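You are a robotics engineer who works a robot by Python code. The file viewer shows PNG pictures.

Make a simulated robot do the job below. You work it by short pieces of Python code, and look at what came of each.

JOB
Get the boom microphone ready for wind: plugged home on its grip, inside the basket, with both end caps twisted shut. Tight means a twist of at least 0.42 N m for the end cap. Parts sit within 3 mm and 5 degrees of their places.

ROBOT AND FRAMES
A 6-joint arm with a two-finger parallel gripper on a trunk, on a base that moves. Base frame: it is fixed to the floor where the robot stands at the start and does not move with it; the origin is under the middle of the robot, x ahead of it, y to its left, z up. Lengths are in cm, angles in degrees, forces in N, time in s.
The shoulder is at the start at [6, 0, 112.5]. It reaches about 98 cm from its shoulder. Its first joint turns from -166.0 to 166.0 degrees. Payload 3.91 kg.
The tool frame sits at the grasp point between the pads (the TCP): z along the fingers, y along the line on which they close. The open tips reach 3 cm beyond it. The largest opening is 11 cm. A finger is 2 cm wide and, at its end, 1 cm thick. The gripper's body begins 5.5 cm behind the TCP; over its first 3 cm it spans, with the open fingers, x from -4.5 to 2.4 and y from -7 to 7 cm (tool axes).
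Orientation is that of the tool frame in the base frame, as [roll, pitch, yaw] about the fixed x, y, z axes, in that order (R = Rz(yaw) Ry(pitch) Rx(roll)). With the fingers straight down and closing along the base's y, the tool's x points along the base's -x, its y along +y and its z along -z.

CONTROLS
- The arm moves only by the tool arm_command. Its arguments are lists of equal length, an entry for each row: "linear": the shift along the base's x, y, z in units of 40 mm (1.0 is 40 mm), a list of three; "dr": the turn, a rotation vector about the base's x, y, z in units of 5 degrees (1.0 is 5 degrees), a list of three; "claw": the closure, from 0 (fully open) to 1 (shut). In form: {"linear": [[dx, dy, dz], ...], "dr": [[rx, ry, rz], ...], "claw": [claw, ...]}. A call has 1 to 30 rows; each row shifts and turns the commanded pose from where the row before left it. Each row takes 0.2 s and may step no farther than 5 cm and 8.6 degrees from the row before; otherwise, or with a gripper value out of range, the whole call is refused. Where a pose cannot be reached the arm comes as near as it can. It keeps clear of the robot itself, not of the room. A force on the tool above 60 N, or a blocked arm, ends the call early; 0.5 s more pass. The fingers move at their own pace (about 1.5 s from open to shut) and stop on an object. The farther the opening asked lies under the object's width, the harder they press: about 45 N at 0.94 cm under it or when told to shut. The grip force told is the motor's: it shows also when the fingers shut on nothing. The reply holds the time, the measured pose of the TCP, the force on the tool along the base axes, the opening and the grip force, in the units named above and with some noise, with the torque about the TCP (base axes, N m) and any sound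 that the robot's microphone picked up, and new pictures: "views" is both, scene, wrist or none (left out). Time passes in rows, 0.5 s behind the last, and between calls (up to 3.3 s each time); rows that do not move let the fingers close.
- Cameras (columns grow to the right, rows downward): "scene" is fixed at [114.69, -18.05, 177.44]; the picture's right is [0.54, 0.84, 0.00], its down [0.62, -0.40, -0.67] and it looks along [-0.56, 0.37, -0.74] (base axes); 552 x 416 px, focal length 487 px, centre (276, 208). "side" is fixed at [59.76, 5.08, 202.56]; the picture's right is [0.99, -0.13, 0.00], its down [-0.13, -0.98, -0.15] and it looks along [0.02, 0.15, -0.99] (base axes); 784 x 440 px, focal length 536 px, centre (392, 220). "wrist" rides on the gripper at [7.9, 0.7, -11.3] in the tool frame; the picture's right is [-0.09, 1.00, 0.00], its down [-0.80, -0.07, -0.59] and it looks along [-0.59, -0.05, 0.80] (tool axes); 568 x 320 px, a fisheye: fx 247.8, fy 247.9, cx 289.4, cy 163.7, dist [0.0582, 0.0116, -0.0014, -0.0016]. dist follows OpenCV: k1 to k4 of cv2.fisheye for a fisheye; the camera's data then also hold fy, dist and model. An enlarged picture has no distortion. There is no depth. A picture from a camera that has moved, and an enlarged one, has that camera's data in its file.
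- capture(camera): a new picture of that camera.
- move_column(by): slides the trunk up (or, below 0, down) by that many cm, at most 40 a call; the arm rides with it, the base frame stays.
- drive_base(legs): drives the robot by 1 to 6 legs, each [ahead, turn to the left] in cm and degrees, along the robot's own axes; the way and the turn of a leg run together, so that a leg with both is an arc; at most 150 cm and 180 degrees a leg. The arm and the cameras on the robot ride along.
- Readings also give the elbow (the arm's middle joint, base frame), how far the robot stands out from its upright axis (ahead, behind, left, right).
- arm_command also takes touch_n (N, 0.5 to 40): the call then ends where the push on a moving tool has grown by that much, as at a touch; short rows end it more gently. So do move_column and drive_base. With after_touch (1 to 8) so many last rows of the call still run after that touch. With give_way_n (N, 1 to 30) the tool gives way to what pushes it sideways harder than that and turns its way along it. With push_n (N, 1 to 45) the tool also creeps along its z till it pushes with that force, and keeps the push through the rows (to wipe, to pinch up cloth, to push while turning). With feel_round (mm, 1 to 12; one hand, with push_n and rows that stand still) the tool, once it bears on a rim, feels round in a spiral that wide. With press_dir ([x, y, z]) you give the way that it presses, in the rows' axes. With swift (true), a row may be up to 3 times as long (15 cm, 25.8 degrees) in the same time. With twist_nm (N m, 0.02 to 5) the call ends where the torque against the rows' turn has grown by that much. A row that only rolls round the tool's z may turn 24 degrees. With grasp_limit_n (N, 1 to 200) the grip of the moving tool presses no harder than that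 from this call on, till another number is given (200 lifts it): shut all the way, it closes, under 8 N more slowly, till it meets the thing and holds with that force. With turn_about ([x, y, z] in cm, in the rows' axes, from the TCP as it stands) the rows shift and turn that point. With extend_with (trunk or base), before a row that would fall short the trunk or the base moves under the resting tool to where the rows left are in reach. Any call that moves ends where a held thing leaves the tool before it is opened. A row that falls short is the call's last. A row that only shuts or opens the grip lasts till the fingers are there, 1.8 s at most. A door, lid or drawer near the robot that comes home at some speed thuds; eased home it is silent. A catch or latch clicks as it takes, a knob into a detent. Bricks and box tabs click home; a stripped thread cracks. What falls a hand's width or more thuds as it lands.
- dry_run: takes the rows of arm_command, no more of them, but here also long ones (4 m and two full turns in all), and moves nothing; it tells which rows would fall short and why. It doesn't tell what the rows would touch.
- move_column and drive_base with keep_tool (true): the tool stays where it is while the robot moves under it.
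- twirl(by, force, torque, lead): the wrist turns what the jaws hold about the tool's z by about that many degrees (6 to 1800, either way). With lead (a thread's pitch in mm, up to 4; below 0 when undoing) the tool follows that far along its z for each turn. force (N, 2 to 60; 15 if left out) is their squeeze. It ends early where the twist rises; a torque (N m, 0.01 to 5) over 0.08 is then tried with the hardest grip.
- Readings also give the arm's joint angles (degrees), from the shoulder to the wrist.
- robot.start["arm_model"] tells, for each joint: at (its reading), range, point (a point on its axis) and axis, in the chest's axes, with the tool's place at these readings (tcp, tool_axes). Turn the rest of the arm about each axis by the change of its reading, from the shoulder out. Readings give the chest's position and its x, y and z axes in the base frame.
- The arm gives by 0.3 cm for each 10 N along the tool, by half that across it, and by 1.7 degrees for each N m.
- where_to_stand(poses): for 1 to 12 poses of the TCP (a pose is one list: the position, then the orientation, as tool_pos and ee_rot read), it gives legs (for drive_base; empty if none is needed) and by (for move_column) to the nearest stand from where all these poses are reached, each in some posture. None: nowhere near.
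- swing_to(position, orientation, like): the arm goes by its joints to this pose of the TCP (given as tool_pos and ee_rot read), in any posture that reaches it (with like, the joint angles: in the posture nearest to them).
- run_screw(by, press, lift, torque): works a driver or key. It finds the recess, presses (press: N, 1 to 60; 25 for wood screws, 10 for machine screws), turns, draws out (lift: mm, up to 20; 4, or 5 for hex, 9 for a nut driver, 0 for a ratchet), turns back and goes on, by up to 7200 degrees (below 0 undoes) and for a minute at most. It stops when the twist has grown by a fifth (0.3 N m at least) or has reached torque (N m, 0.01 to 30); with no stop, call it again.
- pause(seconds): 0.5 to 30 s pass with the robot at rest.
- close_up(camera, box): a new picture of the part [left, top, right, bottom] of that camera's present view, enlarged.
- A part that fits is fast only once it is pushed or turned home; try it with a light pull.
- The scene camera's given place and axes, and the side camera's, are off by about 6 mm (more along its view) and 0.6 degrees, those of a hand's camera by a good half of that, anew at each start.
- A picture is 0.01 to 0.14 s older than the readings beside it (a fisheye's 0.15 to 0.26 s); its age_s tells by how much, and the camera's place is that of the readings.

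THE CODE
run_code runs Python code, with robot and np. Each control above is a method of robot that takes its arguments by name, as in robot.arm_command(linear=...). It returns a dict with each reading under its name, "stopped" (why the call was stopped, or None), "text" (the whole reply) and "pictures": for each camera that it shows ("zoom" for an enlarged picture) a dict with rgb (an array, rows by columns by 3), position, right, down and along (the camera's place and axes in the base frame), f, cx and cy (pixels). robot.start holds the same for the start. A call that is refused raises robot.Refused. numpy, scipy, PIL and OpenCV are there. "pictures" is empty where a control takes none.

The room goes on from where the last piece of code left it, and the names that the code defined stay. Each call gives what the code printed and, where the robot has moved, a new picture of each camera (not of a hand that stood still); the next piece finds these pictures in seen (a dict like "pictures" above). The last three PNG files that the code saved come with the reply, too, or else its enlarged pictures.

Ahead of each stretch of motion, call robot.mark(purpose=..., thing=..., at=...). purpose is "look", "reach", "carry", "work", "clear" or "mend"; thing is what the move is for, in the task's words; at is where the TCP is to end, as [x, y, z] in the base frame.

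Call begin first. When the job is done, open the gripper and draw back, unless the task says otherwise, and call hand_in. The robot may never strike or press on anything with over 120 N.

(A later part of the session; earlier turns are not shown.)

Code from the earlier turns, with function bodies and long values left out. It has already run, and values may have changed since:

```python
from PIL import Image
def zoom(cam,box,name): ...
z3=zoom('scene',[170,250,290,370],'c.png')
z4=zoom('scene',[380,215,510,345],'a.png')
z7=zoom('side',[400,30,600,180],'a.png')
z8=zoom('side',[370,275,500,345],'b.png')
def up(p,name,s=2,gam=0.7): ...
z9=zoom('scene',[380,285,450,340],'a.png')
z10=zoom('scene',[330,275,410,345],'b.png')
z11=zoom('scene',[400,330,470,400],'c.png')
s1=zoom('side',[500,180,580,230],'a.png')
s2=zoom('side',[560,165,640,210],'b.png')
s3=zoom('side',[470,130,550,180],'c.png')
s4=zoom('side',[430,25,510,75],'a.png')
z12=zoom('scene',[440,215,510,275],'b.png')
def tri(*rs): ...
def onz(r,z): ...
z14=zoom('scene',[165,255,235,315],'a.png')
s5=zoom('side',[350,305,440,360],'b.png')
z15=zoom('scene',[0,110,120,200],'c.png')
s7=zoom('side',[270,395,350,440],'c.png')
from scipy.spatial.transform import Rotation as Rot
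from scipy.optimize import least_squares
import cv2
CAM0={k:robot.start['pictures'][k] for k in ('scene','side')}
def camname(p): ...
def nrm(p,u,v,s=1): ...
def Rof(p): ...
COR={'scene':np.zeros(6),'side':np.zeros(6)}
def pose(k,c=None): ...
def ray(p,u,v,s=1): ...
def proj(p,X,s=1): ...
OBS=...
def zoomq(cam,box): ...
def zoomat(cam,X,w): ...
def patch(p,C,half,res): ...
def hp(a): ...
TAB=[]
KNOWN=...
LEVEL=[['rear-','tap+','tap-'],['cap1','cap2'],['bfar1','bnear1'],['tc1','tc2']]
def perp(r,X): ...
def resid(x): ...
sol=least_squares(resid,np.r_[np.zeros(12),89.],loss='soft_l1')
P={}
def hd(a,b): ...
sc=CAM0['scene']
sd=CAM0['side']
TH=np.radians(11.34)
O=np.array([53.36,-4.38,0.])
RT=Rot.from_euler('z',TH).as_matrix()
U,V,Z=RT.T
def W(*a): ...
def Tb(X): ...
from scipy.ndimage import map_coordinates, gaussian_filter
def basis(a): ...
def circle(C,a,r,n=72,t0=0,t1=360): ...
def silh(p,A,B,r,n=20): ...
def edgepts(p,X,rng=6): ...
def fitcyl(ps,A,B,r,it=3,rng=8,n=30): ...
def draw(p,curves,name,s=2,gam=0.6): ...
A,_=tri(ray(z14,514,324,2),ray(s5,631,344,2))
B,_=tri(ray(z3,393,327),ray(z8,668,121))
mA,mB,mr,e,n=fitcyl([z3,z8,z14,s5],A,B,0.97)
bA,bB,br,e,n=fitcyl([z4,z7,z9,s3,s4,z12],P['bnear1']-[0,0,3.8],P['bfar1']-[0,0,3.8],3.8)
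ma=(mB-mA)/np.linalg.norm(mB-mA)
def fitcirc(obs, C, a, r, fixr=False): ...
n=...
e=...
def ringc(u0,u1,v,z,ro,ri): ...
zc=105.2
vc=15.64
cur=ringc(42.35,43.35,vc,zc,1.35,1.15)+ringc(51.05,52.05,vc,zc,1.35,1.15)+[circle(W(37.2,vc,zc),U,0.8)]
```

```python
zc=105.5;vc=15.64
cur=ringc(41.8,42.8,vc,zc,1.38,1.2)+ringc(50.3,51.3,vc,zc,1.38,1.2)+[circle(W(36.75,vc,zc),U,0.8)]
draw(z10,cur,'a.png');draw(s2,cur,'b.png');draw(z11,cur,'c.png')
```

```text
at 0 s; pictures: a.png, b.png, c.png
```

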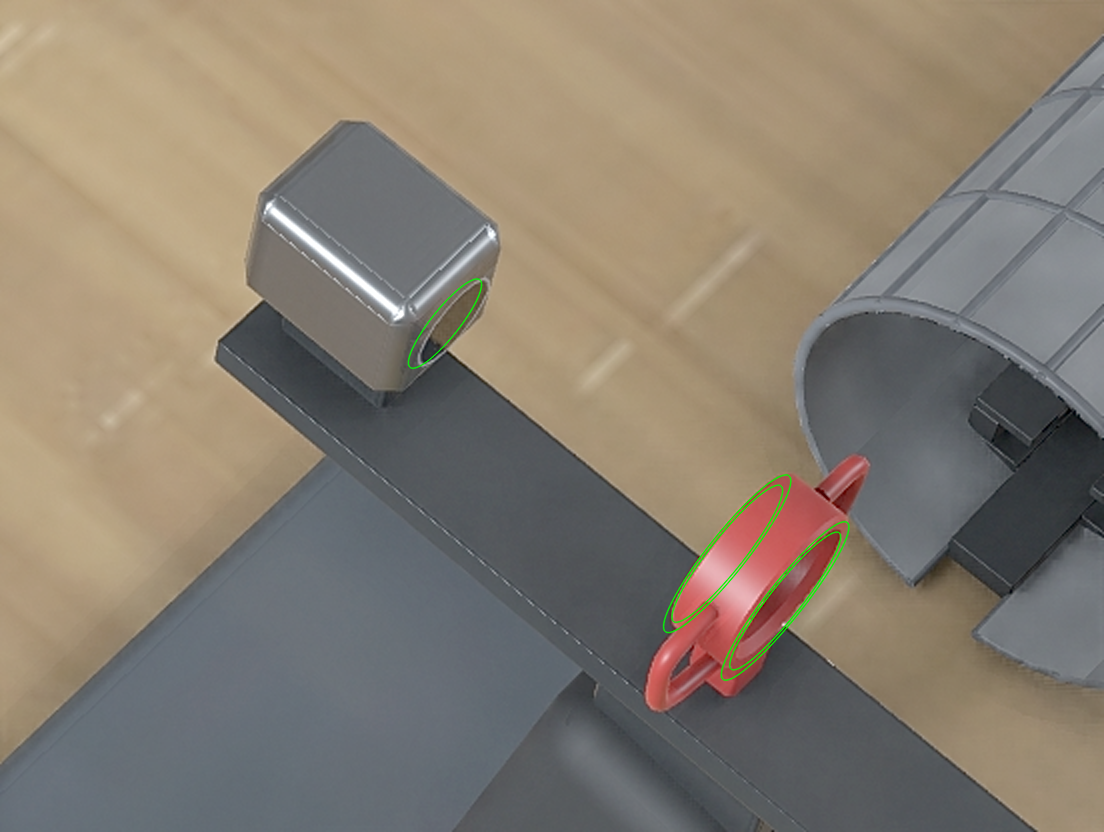

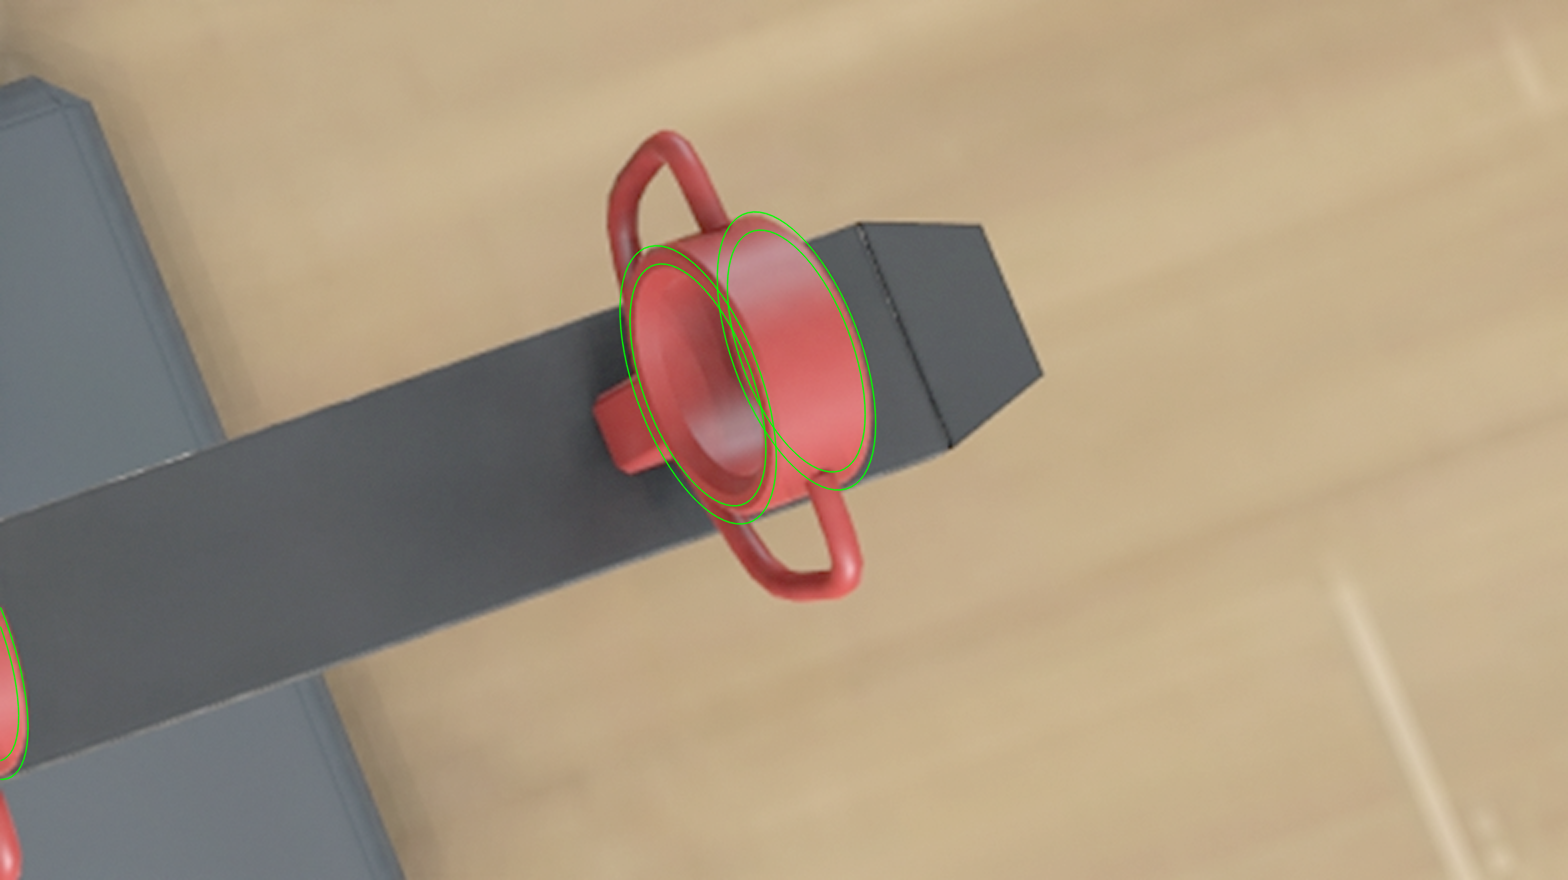

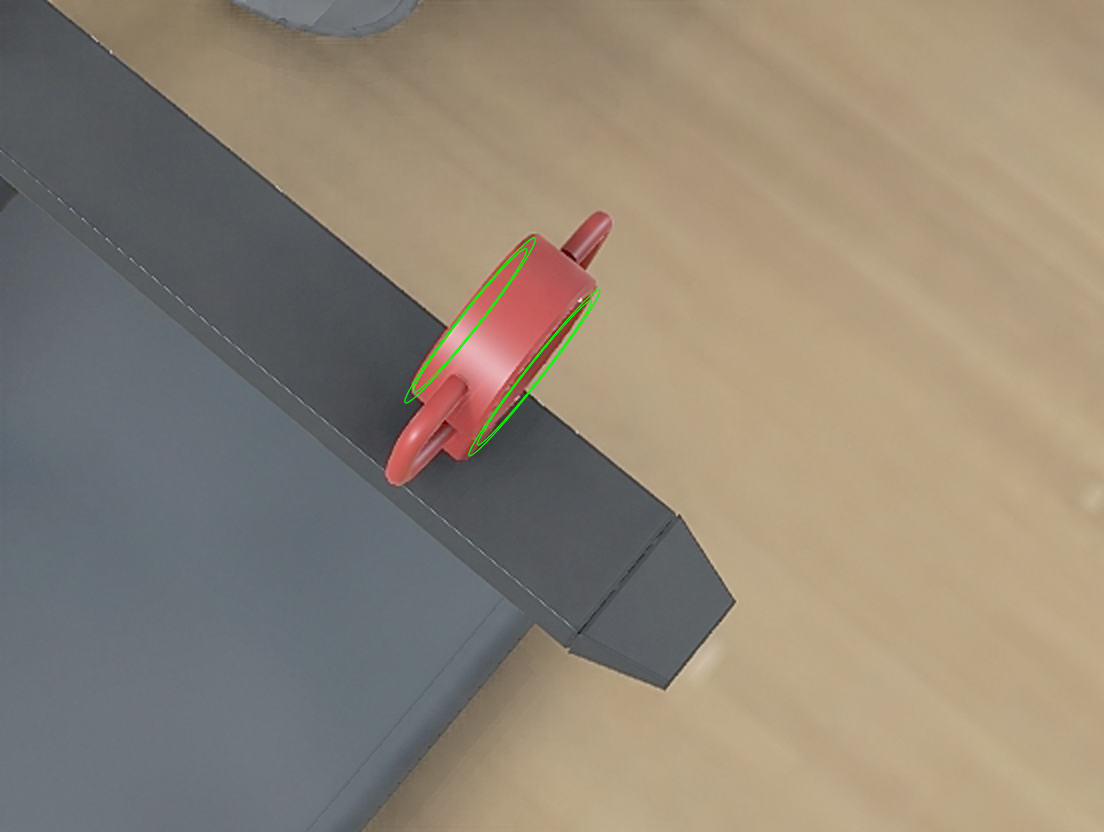

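```python
z17=zoomq('scene',[400,303,428,324]); up(z17,'a.png',2,0.45)
z18=zoomq('scene',[50,60,260,380]); up(z18,'b.png',2,0.6)
s8=zoomq('side',[0,230,373,440]); up(s8,'c.png',2,0.6)
```

```text
at 0 s; pictures: a.png, b.png, c.png
```

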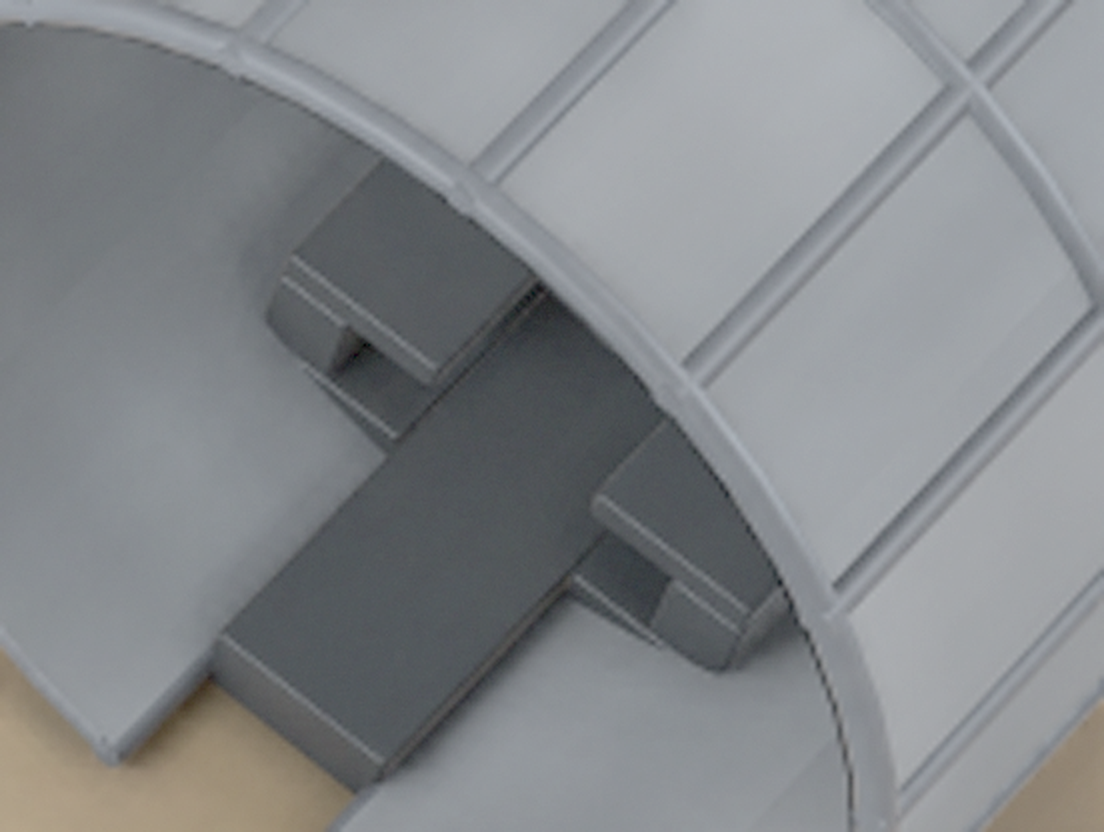

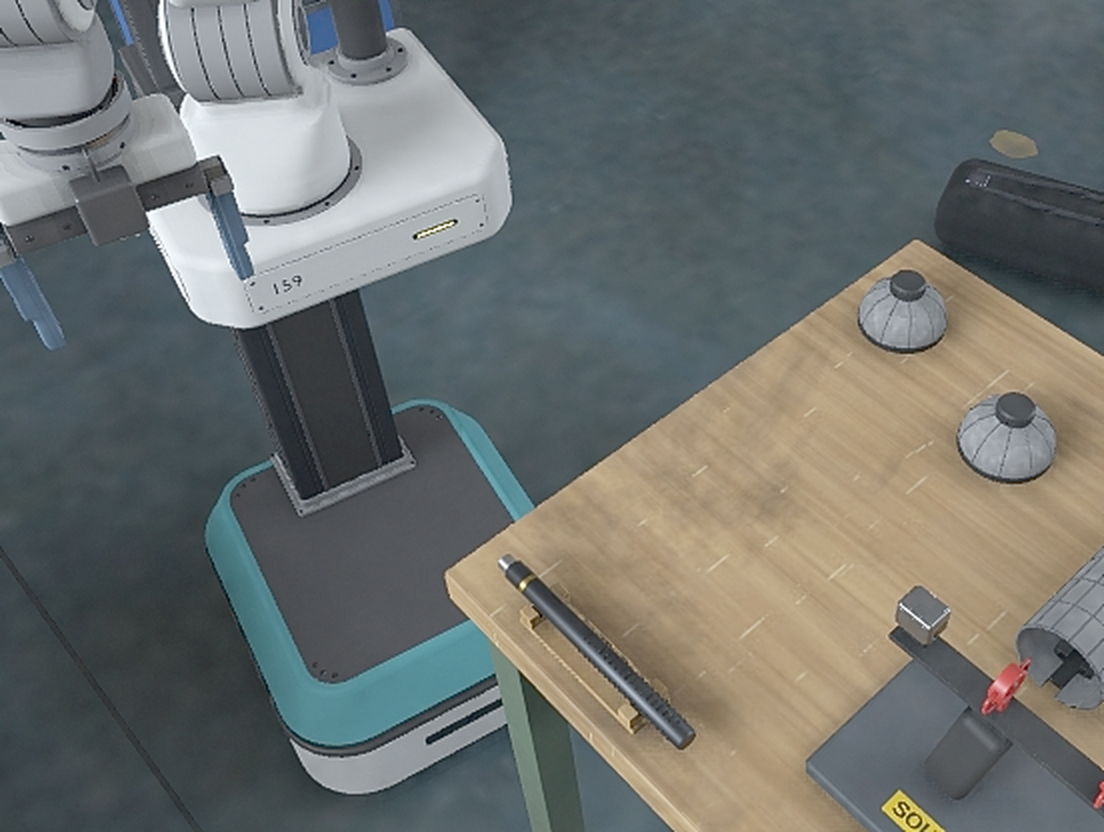

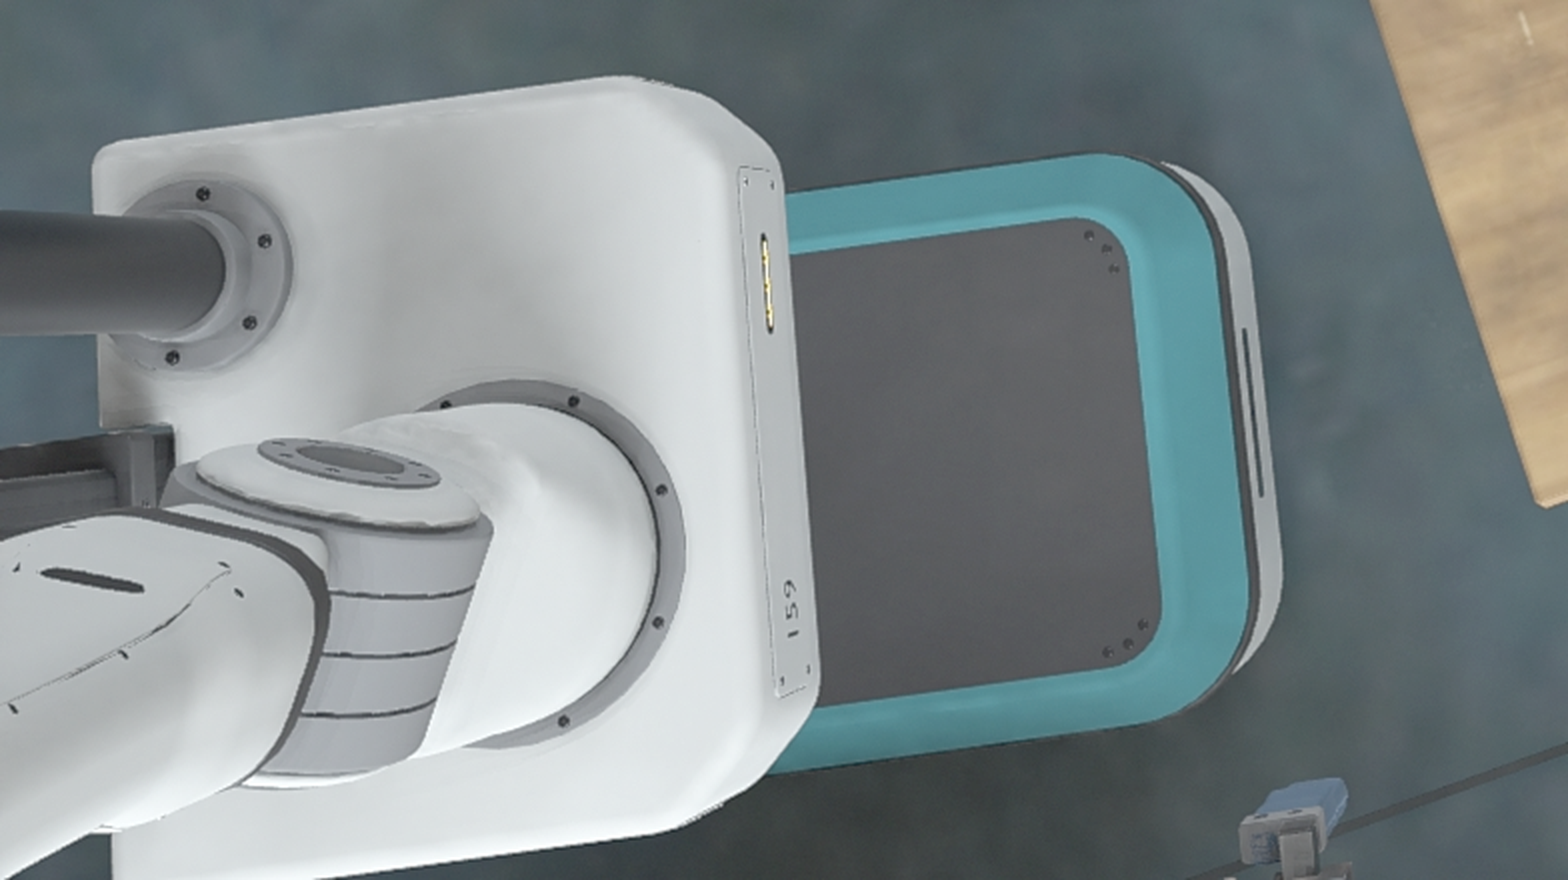

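```python
def mirror(rl,rr,u0):
    o,d=rr; o2=o-2*((o-O)@U-u0)*U; d2=d-2*(d@U)*U
    X,e=tri(rl,(o2,d2)); return Tb(X),round(e[0],3)
for n,a,b in [('top inner',(437,369),(598,497)),('top outer',(294,258),(748,616)),('lip low inner',(429,384),(593,512)),('gap top wall',(346,323),(673,577)),('gap bot wall',(329,373),(649,627)),('bot inner',(396,438),(574,577)),('rib',(224,636),(384,764))]:
    print(n,*mirror(ray(z17,*a,2),ray(z17,*b,2),41.29))
print('slot',*mirror(ray(z9,330,594,2),ray(z9,408,659,2),41.29))
for n,a,b in [('chest fl low',(486,224),(772,185)),('chest fr low',(258,309),(808,669)),('chest fr up',(251,281),(782,681)),('base screw',(321,672),(1128,644))]:
    print(n,*tri(ray(z18,*a,2),ray(s8,*b,2)))
print('chest corners',onz(ray(s8,620,77,2),95),onz(ray(s8,100,150,2),96),onz(ray(s8,670,828,2),95))
print('base',onz(ray(s8,1237,420,2),20),onz(ray(s8,1000,165,2),20),onz(ray(s8,1000,742,2),20))
print('leg',[Tb(onz(ray(z3,*q),z)) for q,z in (((170,230),80),((170,230),75))])
# arm model
AM=robot.start['arm_model']; q0=np.array(AM['at']); PT=np.array(AM['point']); AX=np.array(AM['axis']); RG=np.array(AM['range'])
TCP0=np.array(AM['tcp']); RT0=np.array(AM['tool_axes']).T; IDX=[0,1,3,4,5,6]
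def fk(q,full=False):
    R=np.eye(3);t=np.zeros(3);pts=[]
    for i in IDX:
        pts.append(R@PT[i]+t)
        Ri=Rot.from_rotvec(AX[i]/np.linalg.norm(AX[i])*np.radians(q[i]-q0[i])).as_matrix()
        t=R@(PT[i]-Ri@PT[i])+t; R=R@Ri
    return (R@TCP0+t,R@RT0,pts) if full else (R@TCP0+t,R@RT0)
def ik(p,R,qs,chest):
    c,Rc=chest; pl=Rc.T@(p-c); Rl=Rc.T@R
    def res(x):
        q=np.insert(x,2,0); a,b=fk(q); return np.r_[a-pl,20*Rot.from_matrix(b@Rl.T).as_rotvec()]
    s=least_squares(res,np.array(qs)[IDX]); return np.insert(s.x,2,0),np.linalg.norm(s.fun)
def ok(q): return bool(np.all(q>=RG[:,0]-1e-6) and np.all(q<=RG[:,1]+1e-6))
def chestat(u,v,hd,z): return W(u,v,z),Rot.from_euler('z',hd+11.34,degrees=True).as_matrix()
def tool(zdir,xdir):
    z=np.array(zdir,float);z/=np.linalg.norm(z);x=np.array(xdir,float);x-=z*(x@z);x/=np.linalg.norm(x);return np.c_[x,np.cross(z,x),z]
POSES={'mic pick':(W(23.4,3.4,91.7),tool(-Z,-U)),'mic a':(W(74,15.7,106.7),tool(-Z,-U)),'mic b':(W(55,15.7,106.7),tool(-Z,-U)),
'bask':(W(41.3,40.6,93),tool(-Z,-V)),'bask a':(W(70,15.7,106.5),tool(-Z,-U)),'bask b':(W(45,15.7,106.5),tool(-Z,-U)),
'cap1':(W(6.9,49.9,96),tool(-Z,-V)),'cap2':(W(23.7,44.8,96),tool(-Z,-V)),
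'rear':(W(24,15.7,105.5),tool(U,Z)),'rear pre':(W(20,15.7,105.5),tool(U,Z)),'front':(W(66,15.7,105.5),tool(-U,Z)),'front pre':(W(70,15.7,105.5),tool(-U,Z))}
for st in [(44,-24,90,118.5),(46,-28,90,118.5),(50,-28,90,112.5)]:
    print(st)
    for k,(p,R) in POSES.items():
        ch=chestat(*st); best=None
        for seed in ([0,20,0,90,0,70,0],[-30,20,0,100,90,100,0],[30,20,0,100,-90,100,0]):
            q,e=ik(p,R,seed,ch)
            if e<0.01 and q[3]>0 and (best is None or (ok(q) and not ok(best))): best=q
        print('  ',k,None if best is None else (np.round(best),ok(best)))
```

```text
top inner [40.67 30.14 89.79] 0.006
top outer [39.54 30.2  89.69] 0.011
lip low inner [40.66 30.15 89.61] 0.0
gap top wall [40.03 30.11 89.63] 0.003
gap bot wall [40.04 30.14 88.96] 0.009
bot inner [40.6  30.14 88.86] 0.001
rib [40.67 28.22 88.77] 0.002
slot [40.64 27.22 88.37] 0.012
chest fl low [17.81 16.25 90.88] [np.float64(0.22077992763024407), np.float64(0.2207799276302439)]
chest fr low [17.48 -7.46 90.64] [np.float64(0.21166089459992218), np.float64(0.21166089459992954)]
chest fr up [17.73 -7.31 94.48] [np.float64(0.11174416825256334), np.float64(0.11174416825255637)]
base screw [ 18.04 -15.61  28.85] [np.float64(0.17242851079779048), np.float64(0.17242851079779584)]
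chest corners [12.46 21.75 95.  ] [-11.66  21.43  96.  ] [ 12.4  -12.92  95.  ]
base [26.31 -0.5  20.  ] [ 9.49 22.19 20.  ] [  5.36 -22.51  20.  ]
leg [array([ 6.75,  1.04, 80.  ]), array([ 4.15,  2.4 , 75.  ])]
(44, -24, 90, 118.5)
   mic pick (array([-44.,  35.,   0., 145., -63.,  -0., 196.]), False)
   mic a (array([ 42.,  23.,   0., 118.,  -0.,  38.,  48.]), True)
   mic b (array([ 18.,  13.,   0., 135.,  -0.,  32.,  72.]), True)
   bask (array([-3., 51.,  0., 92., -0., 37.,  3.]), True)
   bask a (array([ 38.,  21.,   0., 123.,  -0.,  36.,  52.]), True)
   bask b (array([  2.,  12.,   0., 138.,   0.,  31.,  88.]), True)
   cap1 None
   cap2 (array([-18.,  56.,   0.,  74.,  -0.,  50.,  18.]), True)
   rear (array([-50.,  55.,   0., 102., -42., 107., -15.]), True)
   rear pre (array([-53.,  58.,   0.,  96., -40., 111., -17.]), True)
   front (array([ 52.,  56.,   0.,  99.,  41., 109.,  16.]), True)
   front pre (array([ 54.,  59.,   0.,  92.,  40., 113.,  18.]), True)
(46, -28, 90, 118.5)
   mic pick (array([-42.,  36.,   0., 138.,   0.,   6., 132.]), True)
   mic a (array([ 37.,  25.,   0., 115.,  -0.,  40.,  53.]), True)
   mic b (array([ 13.,  17.,   0., 130.,  -0.,  34.,  77.]), True)
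   bask (array([-4., 55.,  0., 82., -0., 42.,  4.]), True)
   bask a (array([ 32.,  23.,   0., 119.,  -0.,  38.,  58.]), True)
   bask b (array([ -2.,  16.,   0., 131.,  -0.,  33.,  92.]), True)
   cap1 None
   cap2 (array([-18.,  63.,   0.,  60.,  -0.,  57.,  18.]), True)
   rear (array([-48.,  58.,   0.,  94., -45., 111., -20.]), True)
   rear pre (array([-51.,  61.,   0.,  87., -44., 115., -22.]), True)
   front (array([ 47.,  57.,   0.,  97.,  46., 109.,  18.]), True)
   front pre (array([ 50.,  60.,   0.,  90.,  44., 113.,  21.]), True)
(50, -28, 90, 112.5)
   mic pick (array([-46.,  28.,   0., 135.,   0.,  18., 136.]), True)
   mic a (array([ 32.,  17.,   0., 116.,  -0.,  47.,  58.]), True)
   mic b (array([  8.,   9.,   0., 128.,  -0.,  43.,  82.]), True)
   bask (array([-8., 50.,  0., 82., -0., 48.,  8.]), True)
   bask a (array([ 28.,  15.,   0., 120.,  -0.,  45.,  62.]), True)
   bask b (array([ -8.,   9.,   0., 128.,  -0.,  43.,  98.]), True)
   cap1 None
   cap2 (array([-21.,  61.,   0.,  55.,  -0.,  65.,  21.]), True)
   rear (array([-51.,  54.,   0.,  89., -45., 118., -25.]), False)
   rear pre (array([-53.,  58.,   0.,  81., -45., 122., -28.]), False)
   front (array([ 44.,  48.,   0., 105.,  49., 109.,  20.]), True)
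   front pre (array([ 47.,  50.,   0.,  99.,  47., 112.,  22.]), True)
at 0 s; pictures: none, as the robot has not moved
```

```python
def Rq(r): return Rot.from_euler('xyz',r['ee_rot'],degrees=True).as_matrix()
def eul(R): return Rot.from_matrix(R).as_euler('xyz',degrees=True).tolist()
def chest_of(r): return np.array(r['chest position']),np.array(r['chest axes']).T
LAST=robot.start
def rows_to(p0,R0,wps,step=4.5,ang=8.0):
    L=[];D=[]
    for p,R in wps:
        rv=np.degrees(Rot.from_matrix(R@R0.T).as_rotvec()); n=max(1,int(np.ceil(max(np.linalg.norm(p-p0)/step,np.linalg.norm(rv)/ang))))
        L+=[((p-p0)/n/4).tolist()]*n; D+=[(rv/n/5).tolist()]*n; p0,R0=p,R
    return L,D
def rel(st,p,R):
    c,Rc=chestat(*st); c0,R0=chest_of(LAST); M=R0@Rc.T; return c0+M@(p-c),M@R
def spin(R,a): return R@Rot.from_euler('z',a,degrees=True).as_matrix()
st=(41,-22,90,118.5)
for nm,pp,zz in (('rear',W(23,15.7,105.5),U),('front',W(66,15.7,105.5),-U)):
    R=tool(zz,Z)
    q,e=ik(pp,R,[-30,50,0,100,-45,100,0] if nm=='rear' else [30,50,0,100,45,100,0],chestat(*st)); print(nm,q)
    wps=[rel(st,pp,spin(R,a)) for a in (0,30,60,90,120,150,120,60,0,-30,-60,-90,-120,-150)]
    L,D=rows_to(np.array(LAST['tool_pos']),Rq(LAST),wps,100,179)
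    print(robot.dry_run(linear=L,dr=D,claw=[0.7]*len(L))['text'])
w=robot.close_up(camera='wrist',box=[300,0,568,150])['pictures']['zoom']; up(w,'a.png',2,0.6)
z19=zoomq('scene',[150,300,320,416]); up(z19,'b.png',2,0.5)
```

```text
rear [-50.53  53.45   0.   107.76 -41.03 104.4  -12.21]
every row is in reach
front [ 55.13  57.23   0.    96.47  37.85 111.31  15.79]
every row is in reach
at 0 s; pictures: scene, wrist, side, a.png, b.png
```

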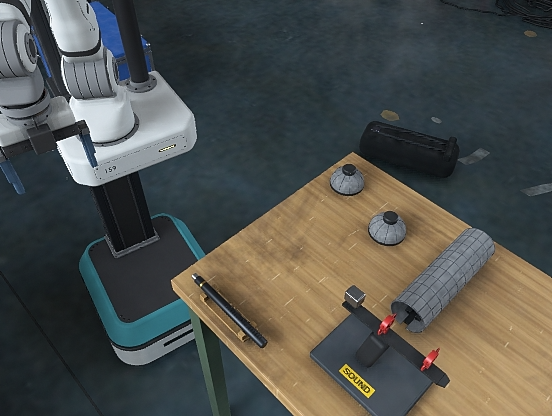

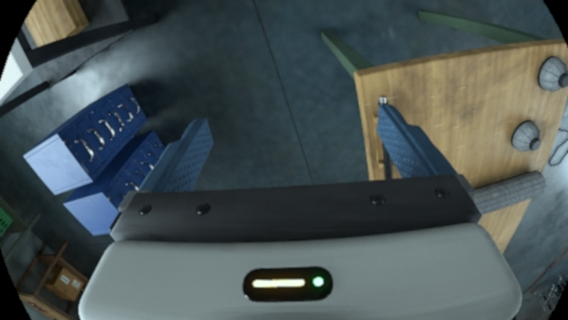

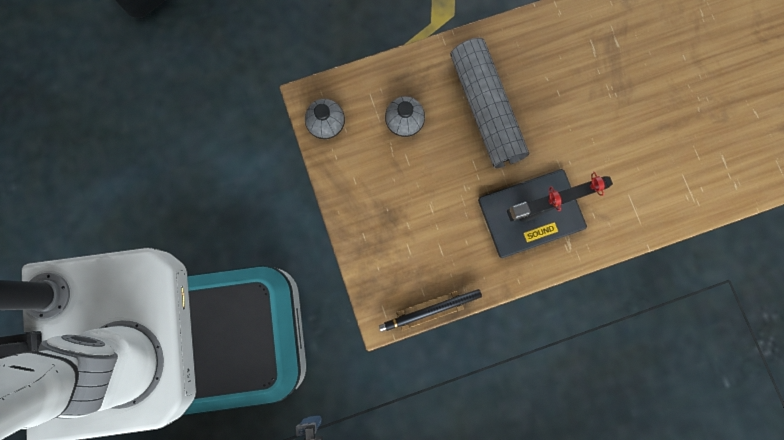

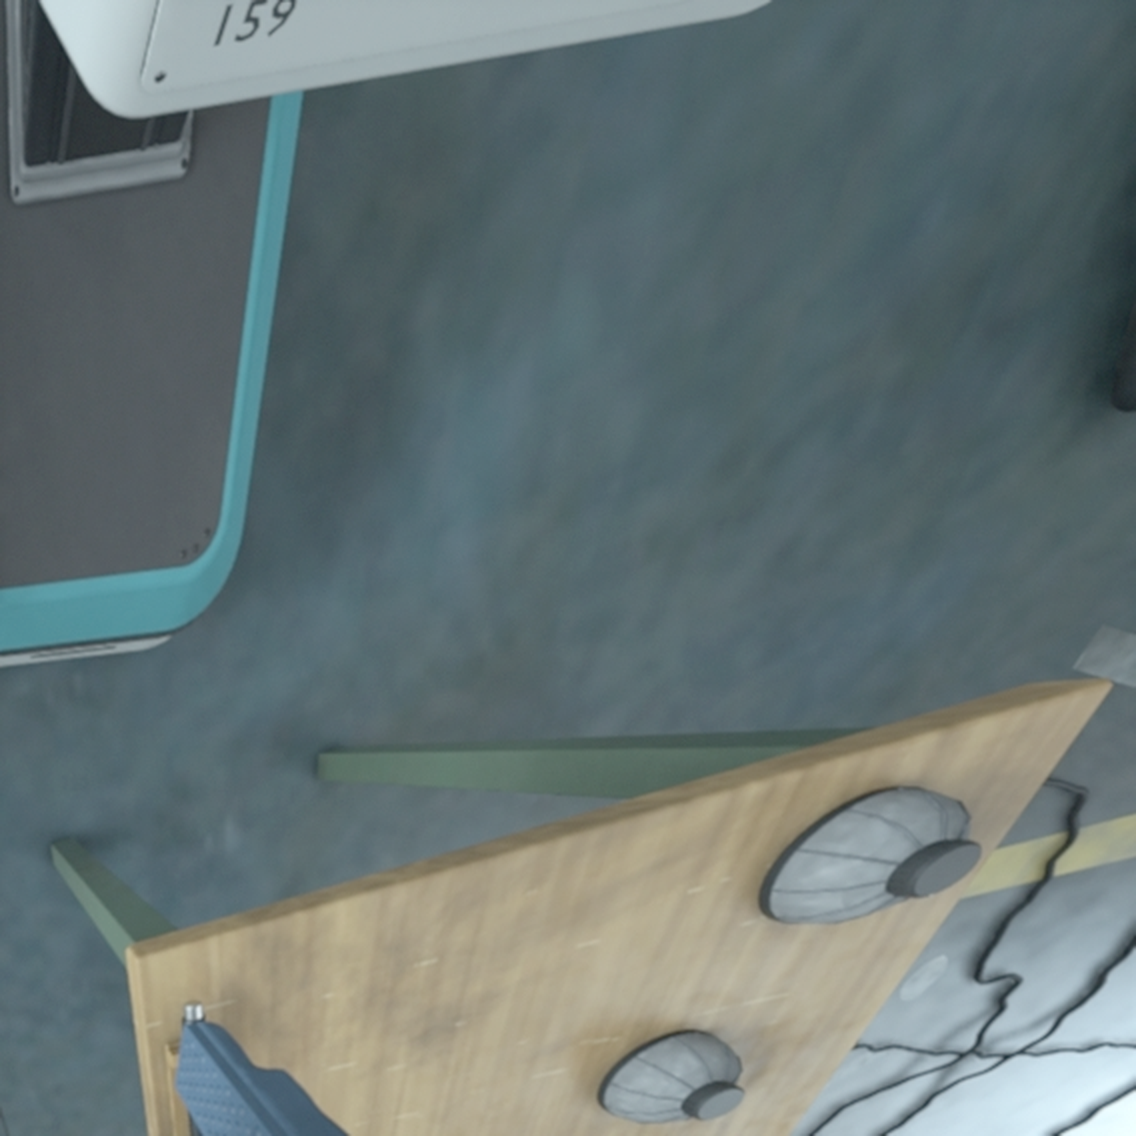

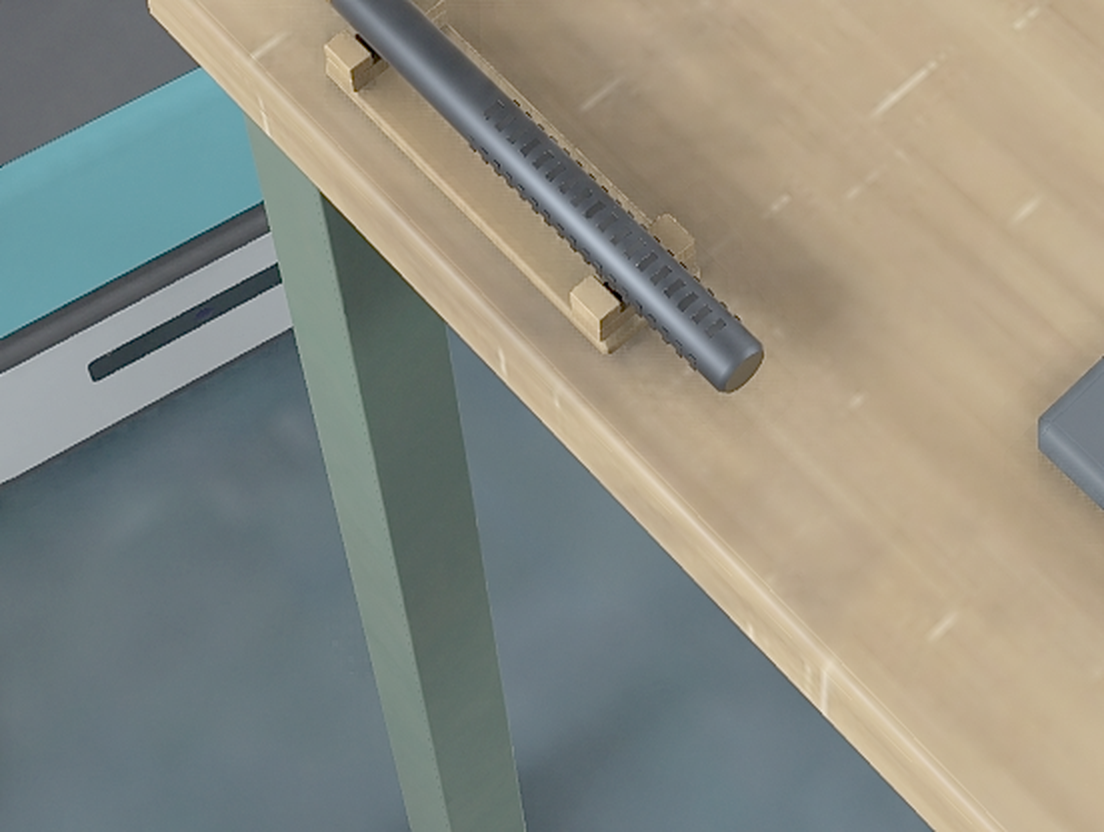

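```python
def wray(p,u,v,s=1):
    if p.get('model')=='fisheye':
        K=np.array([[p['f'],0,p['cx']],[0,p['fy'],p['cy']],[0,0,1]]); n=cv2.fisheye.undistortPoints(np.array([[[u/s,v/s]]],float),K,np.array(p['dist'],float))[0,0]
    else: n=nrm(p,u,v,s)
    d=Rof(p)@np.array([n[0],n[1],1]); return np.array(p['position'],float),d/np.linalg.norm(d)
w0=robot.start['pictures']['wrist']
for q in [(128,85),(147,118),(155,132),(165,150),(128,22),(322,33),(420,14),(100,50),(280,0),(200,0)]:
    X=onz(wray(w0,*q),0); print(q,X,Tb(X))
w=robot.close_up(camera='wrist',box=[0,0,330,260])['pictures']['zoom']; up(w,'a.png',2,0.6)
print({a:(b if a!='rgb' else b.shape) for a,b in w.items()})
print(Tb([0,0,0]))
```

```text
(128, 85) [  67.98 -119.4     0.  ] [  -8.28 -115.65    0.  ]
(147, 118) [  92.05 -114.37    0.  ] [  16.31 -115.45    0.  ]
(155, 132) [ 102.9  -112.46    0.  ] [  27.32 -115.71    0.  ]
(165, 150) [ 117.65 -110.37    0.  ] [  42.19 -116.56    0.  ]
(128, 22) [  31.85 -105.81    0.  ] [-41.03 -95.22   0.  ]
(322, 33) [55.13 -1.23  0.  ] [2.35 2.74 0.  ]
(420, 14) [44.75 52.27  0.  ] [ 2.7  57.24  0.  ]
(100, 50) [  42.25 -131.37    0.  ] [ -35.87 -122.33    0.  ]
(280, 0) [ 36.75 -21.07   0.  ] [-19.57 -13.1    0.  ]
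(200, 0) [ 30.51 -61.23   0.  ] [-33.59 -51.25   0.  ]
{'position': array([ 38.04, -16.23, 134.1 ]), 'right': array([ 0.09,  1.  , -0.  ]), 'down': array([ 0.8 , -0.07,  0.6 ]), 'along': array([ 0.59, -0.05, -0.8 ]), 'f': 132.4, 'cx': 283.8, 'cy': 283.8, 'age_s': 0.207, 'rgb': (568, 568, 3)}
[-51.46  14.79   0.  ]
at 0 s; pictures: a.png
```

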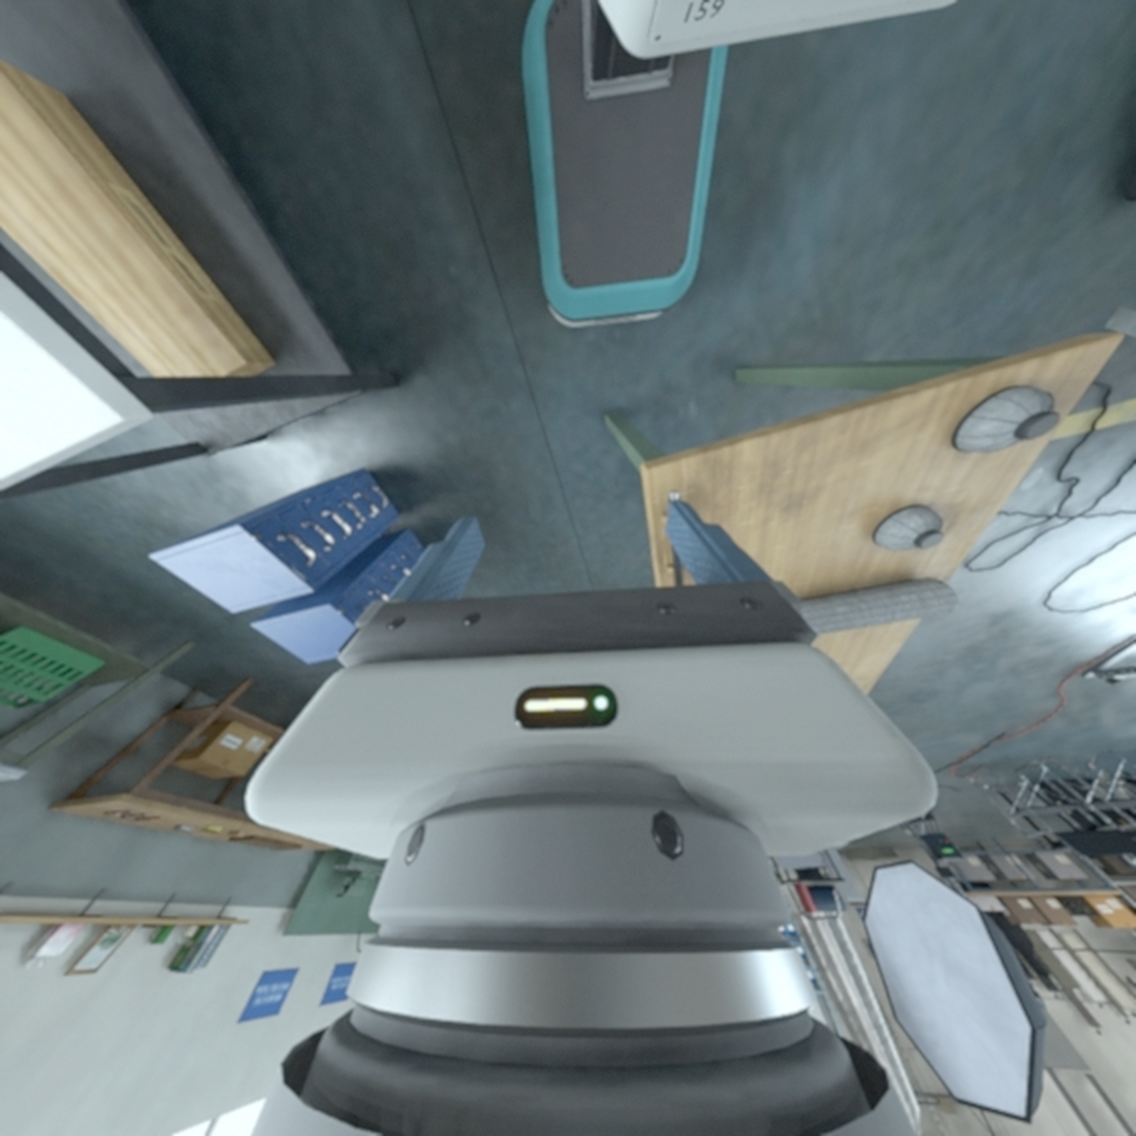

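```python
from scipy.spatial.transform import Slerp
LOG=[]
def note(r,show=True):
    global LAST
    LAST=r; LOG.append(r)
    if show:
        R=RT.T@Rq(r)
        print('t',r['t'],'stop',r['stopped'],'| T',Tb(r['tool_pos']),'x',np.round(R[:,0],3).tolist(),'z',np.round(R[:,2],3).tolist(),'\n  F',np.array(r['wrist_force'])@RT,'M',np.array(r['moment'])@RT,'gap',r['finger_gap'],'grip',r['gripper_force'],'q',r['joint angles'],'chest z',r['chest position'][2])
        keys=('t:','tool_pos','ee_rot','wrist_force','moment','finger_gap','gripper_force','joint angles','elbow','trunk travel','robot x','stands out','chest ')
        for l in r['text'].split('\n'):
            if l and not l.startswith(keys): print('  >',l)
    return r
CMD=[np.array(LAST['tool_pos']),tool(-Z,[-1,0,0])]; CLAW=[0.0]
def sync(): CMD[0]=np.array(LAST['tool_pos']); CMD[1]=Rq(LAST)
def plan(wps,v=4.0,w=7.0,blend=0.0,ease=True):
    # polyline through (p,R), corners rounded, eased; returns poses per row
    ps=[CMD[0]]+[np.array(a,float) for a,b in wps]; Rs=Rot.from_matrix([CMD[1]]+[b for a,b in wps])
    d=[max(np.linalg.norm(ps[i+1]-ps[i])/v,np.degrees((Rs[i+1]*Rs[i].inv()).magnitude())/w,1e-3) for i in range(len(wps))]
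    s=np.r_[0,np.cumsum(d)]; S=s[-1]
    n=int(np.ceil(S+(1.5 if ease else 0)-1e-6)); n=max(n,1)
    vel=np.ones(n)
    if ease and n>=4: vel[0]=vel[-1]=0.45; vel[1]=vel[-2]=0.8
    t=np.cumsum(vel)/vel.sum()*S; sl=Slerp(s,Rs); ps=np.array(ps)
    def at(x):
        x=np.clip(x,0,S); return np.array([np.interp(x,s,ps[:,k]) for k in range(3)]).T,sl(x)
    out=[]
    for x in t:
        b=min(blend,x,S-x); pp,RR=at(x+b*np.linspace(-1,1,9)); out.append((pp.mean(0),RR.mean().as_matrix()))
    return out
def torows(poses):
    p0,R0=CMD; L=[];D=[]
    for p,R in poses:
        L.append(((p-p0)/4).tolist()); D.append((np.degrees(Rot.from_matrix(R@R0.T).as_rotvec())/5).tolist()); p0,R0=p,R
    return L,D
def go(wps,claw=None,v=4.0,w=7.0,blend=0.0,ease=True,still=0,dry=False,**kw):
    poses=plan(wps,v,w,blend,ease); poses+=[poses[-1]]*still
    L,D=torows(poses); n=len(L)
    c=[CLAW[0]]*n if claw is None else ([claw]*n if np.isscalar(claw) else claw(n))
    if dry:
        if n>30: L,D=torows(poses[1::2]+[poses[-1]])
        print(n,'rows:',robot.dry_run(linear=L,dr=D,claw=[c[-1]]*len(L))['text']); return poses
    k=int(np.ceil(n/30)); cuts=np.linspace(0,n,k+1).round().astype(int)
    for a,b in zip(cuts[:-1],cuts[1:]):
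        r=note(robot.arm_command(linear=L[a:b],dr=D[a:b],claw=[float(x) for x in c[a:b]],**kw),show=(b==n))
        CLAW[0]=c[b-1]
        if r['stopped']:
            if b!=n: note(r)
            sync(); return r
        CMD[0],CMD[1]=poses[b-1]
    return r
Rm=tool(-Z,-U)
tgt=W(23.4,3.37,99.0)
go([(tgt+[-3,-2,6],Rm),(tgt,Rm)],claw=0.55,blend=1.2,dry=True)
robot.mark(purpose='reach',thing='boom microphone',at=W(23.4,3.37,91.7).tolist())
r=go([(tgt+[-3,-2,6],Rm),(tgt,Rm)],claw=0.55,blend=1.2,still=2)
```

```text
13 rows: every row is in reach
t 3.2 stop None | T [23.27  3.34 98.91] x [-1.0, -0.003, 0.0] z [0.0, -0.003, -1.0] 
  F [-0.04 -0.2  -1.3 ] M [-0.04  0.07  0.01] gap 4.96 grip 0.0 q [-2.9, 54.6, 0.0, 61.9, -0.2, 63.5, -8.4] chest z 112.54
  > mean force: [0.38, -0.15, -0.22]
  > joints allow a turn about the tool's z of: [180.0, -160.0]
at 3 s; pictures: scene, wrist, side
```

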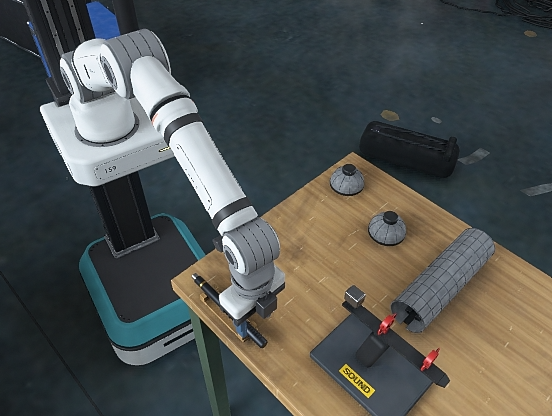

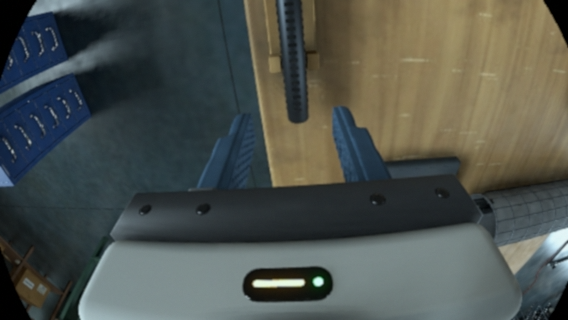

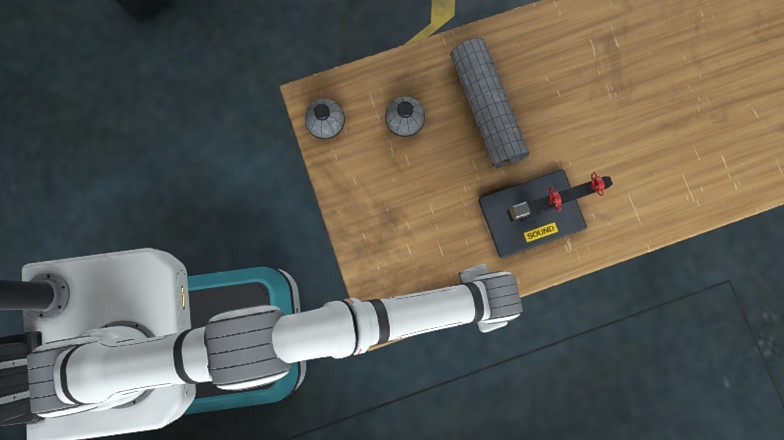

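```python
Hov=dict(r=LAST)
def wz(box): 
    p=robot.close_up(camera='wrist',box=[int(b) for b in box])['pictures']['zoom']; p['tool']=(np.array(LAST['tool_pos']),Rq(LAST)); return p
za=zoomat('scene',np.array(LAST['tool_pos'])+[0,0,0],92); 
wa=wz([200,0,390,150]); wb=wz([100,0,460,200])
COR['wrist']=np.zeros(6)
def wpose(p,c=None):
    c=COR['wrist'] if c is None else c; R=Rof(p)
    return np.array(p['position'])+R@c[:3], R@Rot.from_rotvec(np.radians(c[3:])).as_matrix()
def cpose(p): 
    k=camname(p); return wpose(p) if k=='wrist' else pose(k)
def ray(p,u,v,s=1):
    o,R=cpose(p); n=nrm(p,u,v,s); d=R@np.array([n[0],n[1],1]); return o,d/np.linalg.norm(d)
def proj(p,X,s=1):
    o,R=cpose(p); q=(np.atleast_2d(X)-o)@R
    return np.c_[q[:,0]/q[:,2]*p['f']+p['cx'],q[:,1]/q[:,2]*p['f']+p['cy']]*s
def silh(p,A,B,r,n=20):
    o,_=cpose(p); a=(B-A)/np.linalg.norm(B-A); w=(o-A)-((o-A)@a)*a; D=np.linalg.norm(w); w/=D; s=np.cross(a,w)
    c=r/D; t=np.linspace(0,1,n)[:,None]
    return [A+t*(B-A)+r*(c*w+sg*np.sqrt(1-c*c)*s) for sg in (1,-1)]
def fingers(r):
    p=np.array(r['tool_pos']);R=Rq(r);g=r['finger_gap']/2
    return [p+np.array([[-1,s*g,-3],[-1,s*g,3],[1,s*g,3],[1,s*g,-3]])@R.T for s in (1,-1)]
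def miccurves(p,A,B):
    a=(B-A)/np.linalg.norm(B-A); return [*silh(p,A,B,mr),circle(A,a,mr),circle(B,a,mr),circle(A-1.2*a,a,0.68)]
draw(za,fingers(LAST),'a.png'); draw(wa,fingers(LAST)+miccurves(wa,mA,mB),'b.png'); draw(wb,fingers(LAST)+miccurves(wb,mA,mB),'c.png')
print(wa['position'],wa['f'],wb['f'])
```

```text
[ 67.54   2.36 110.22] 621.6 286.3
at 3 s; pictures: a.png, b.png, c.png
```

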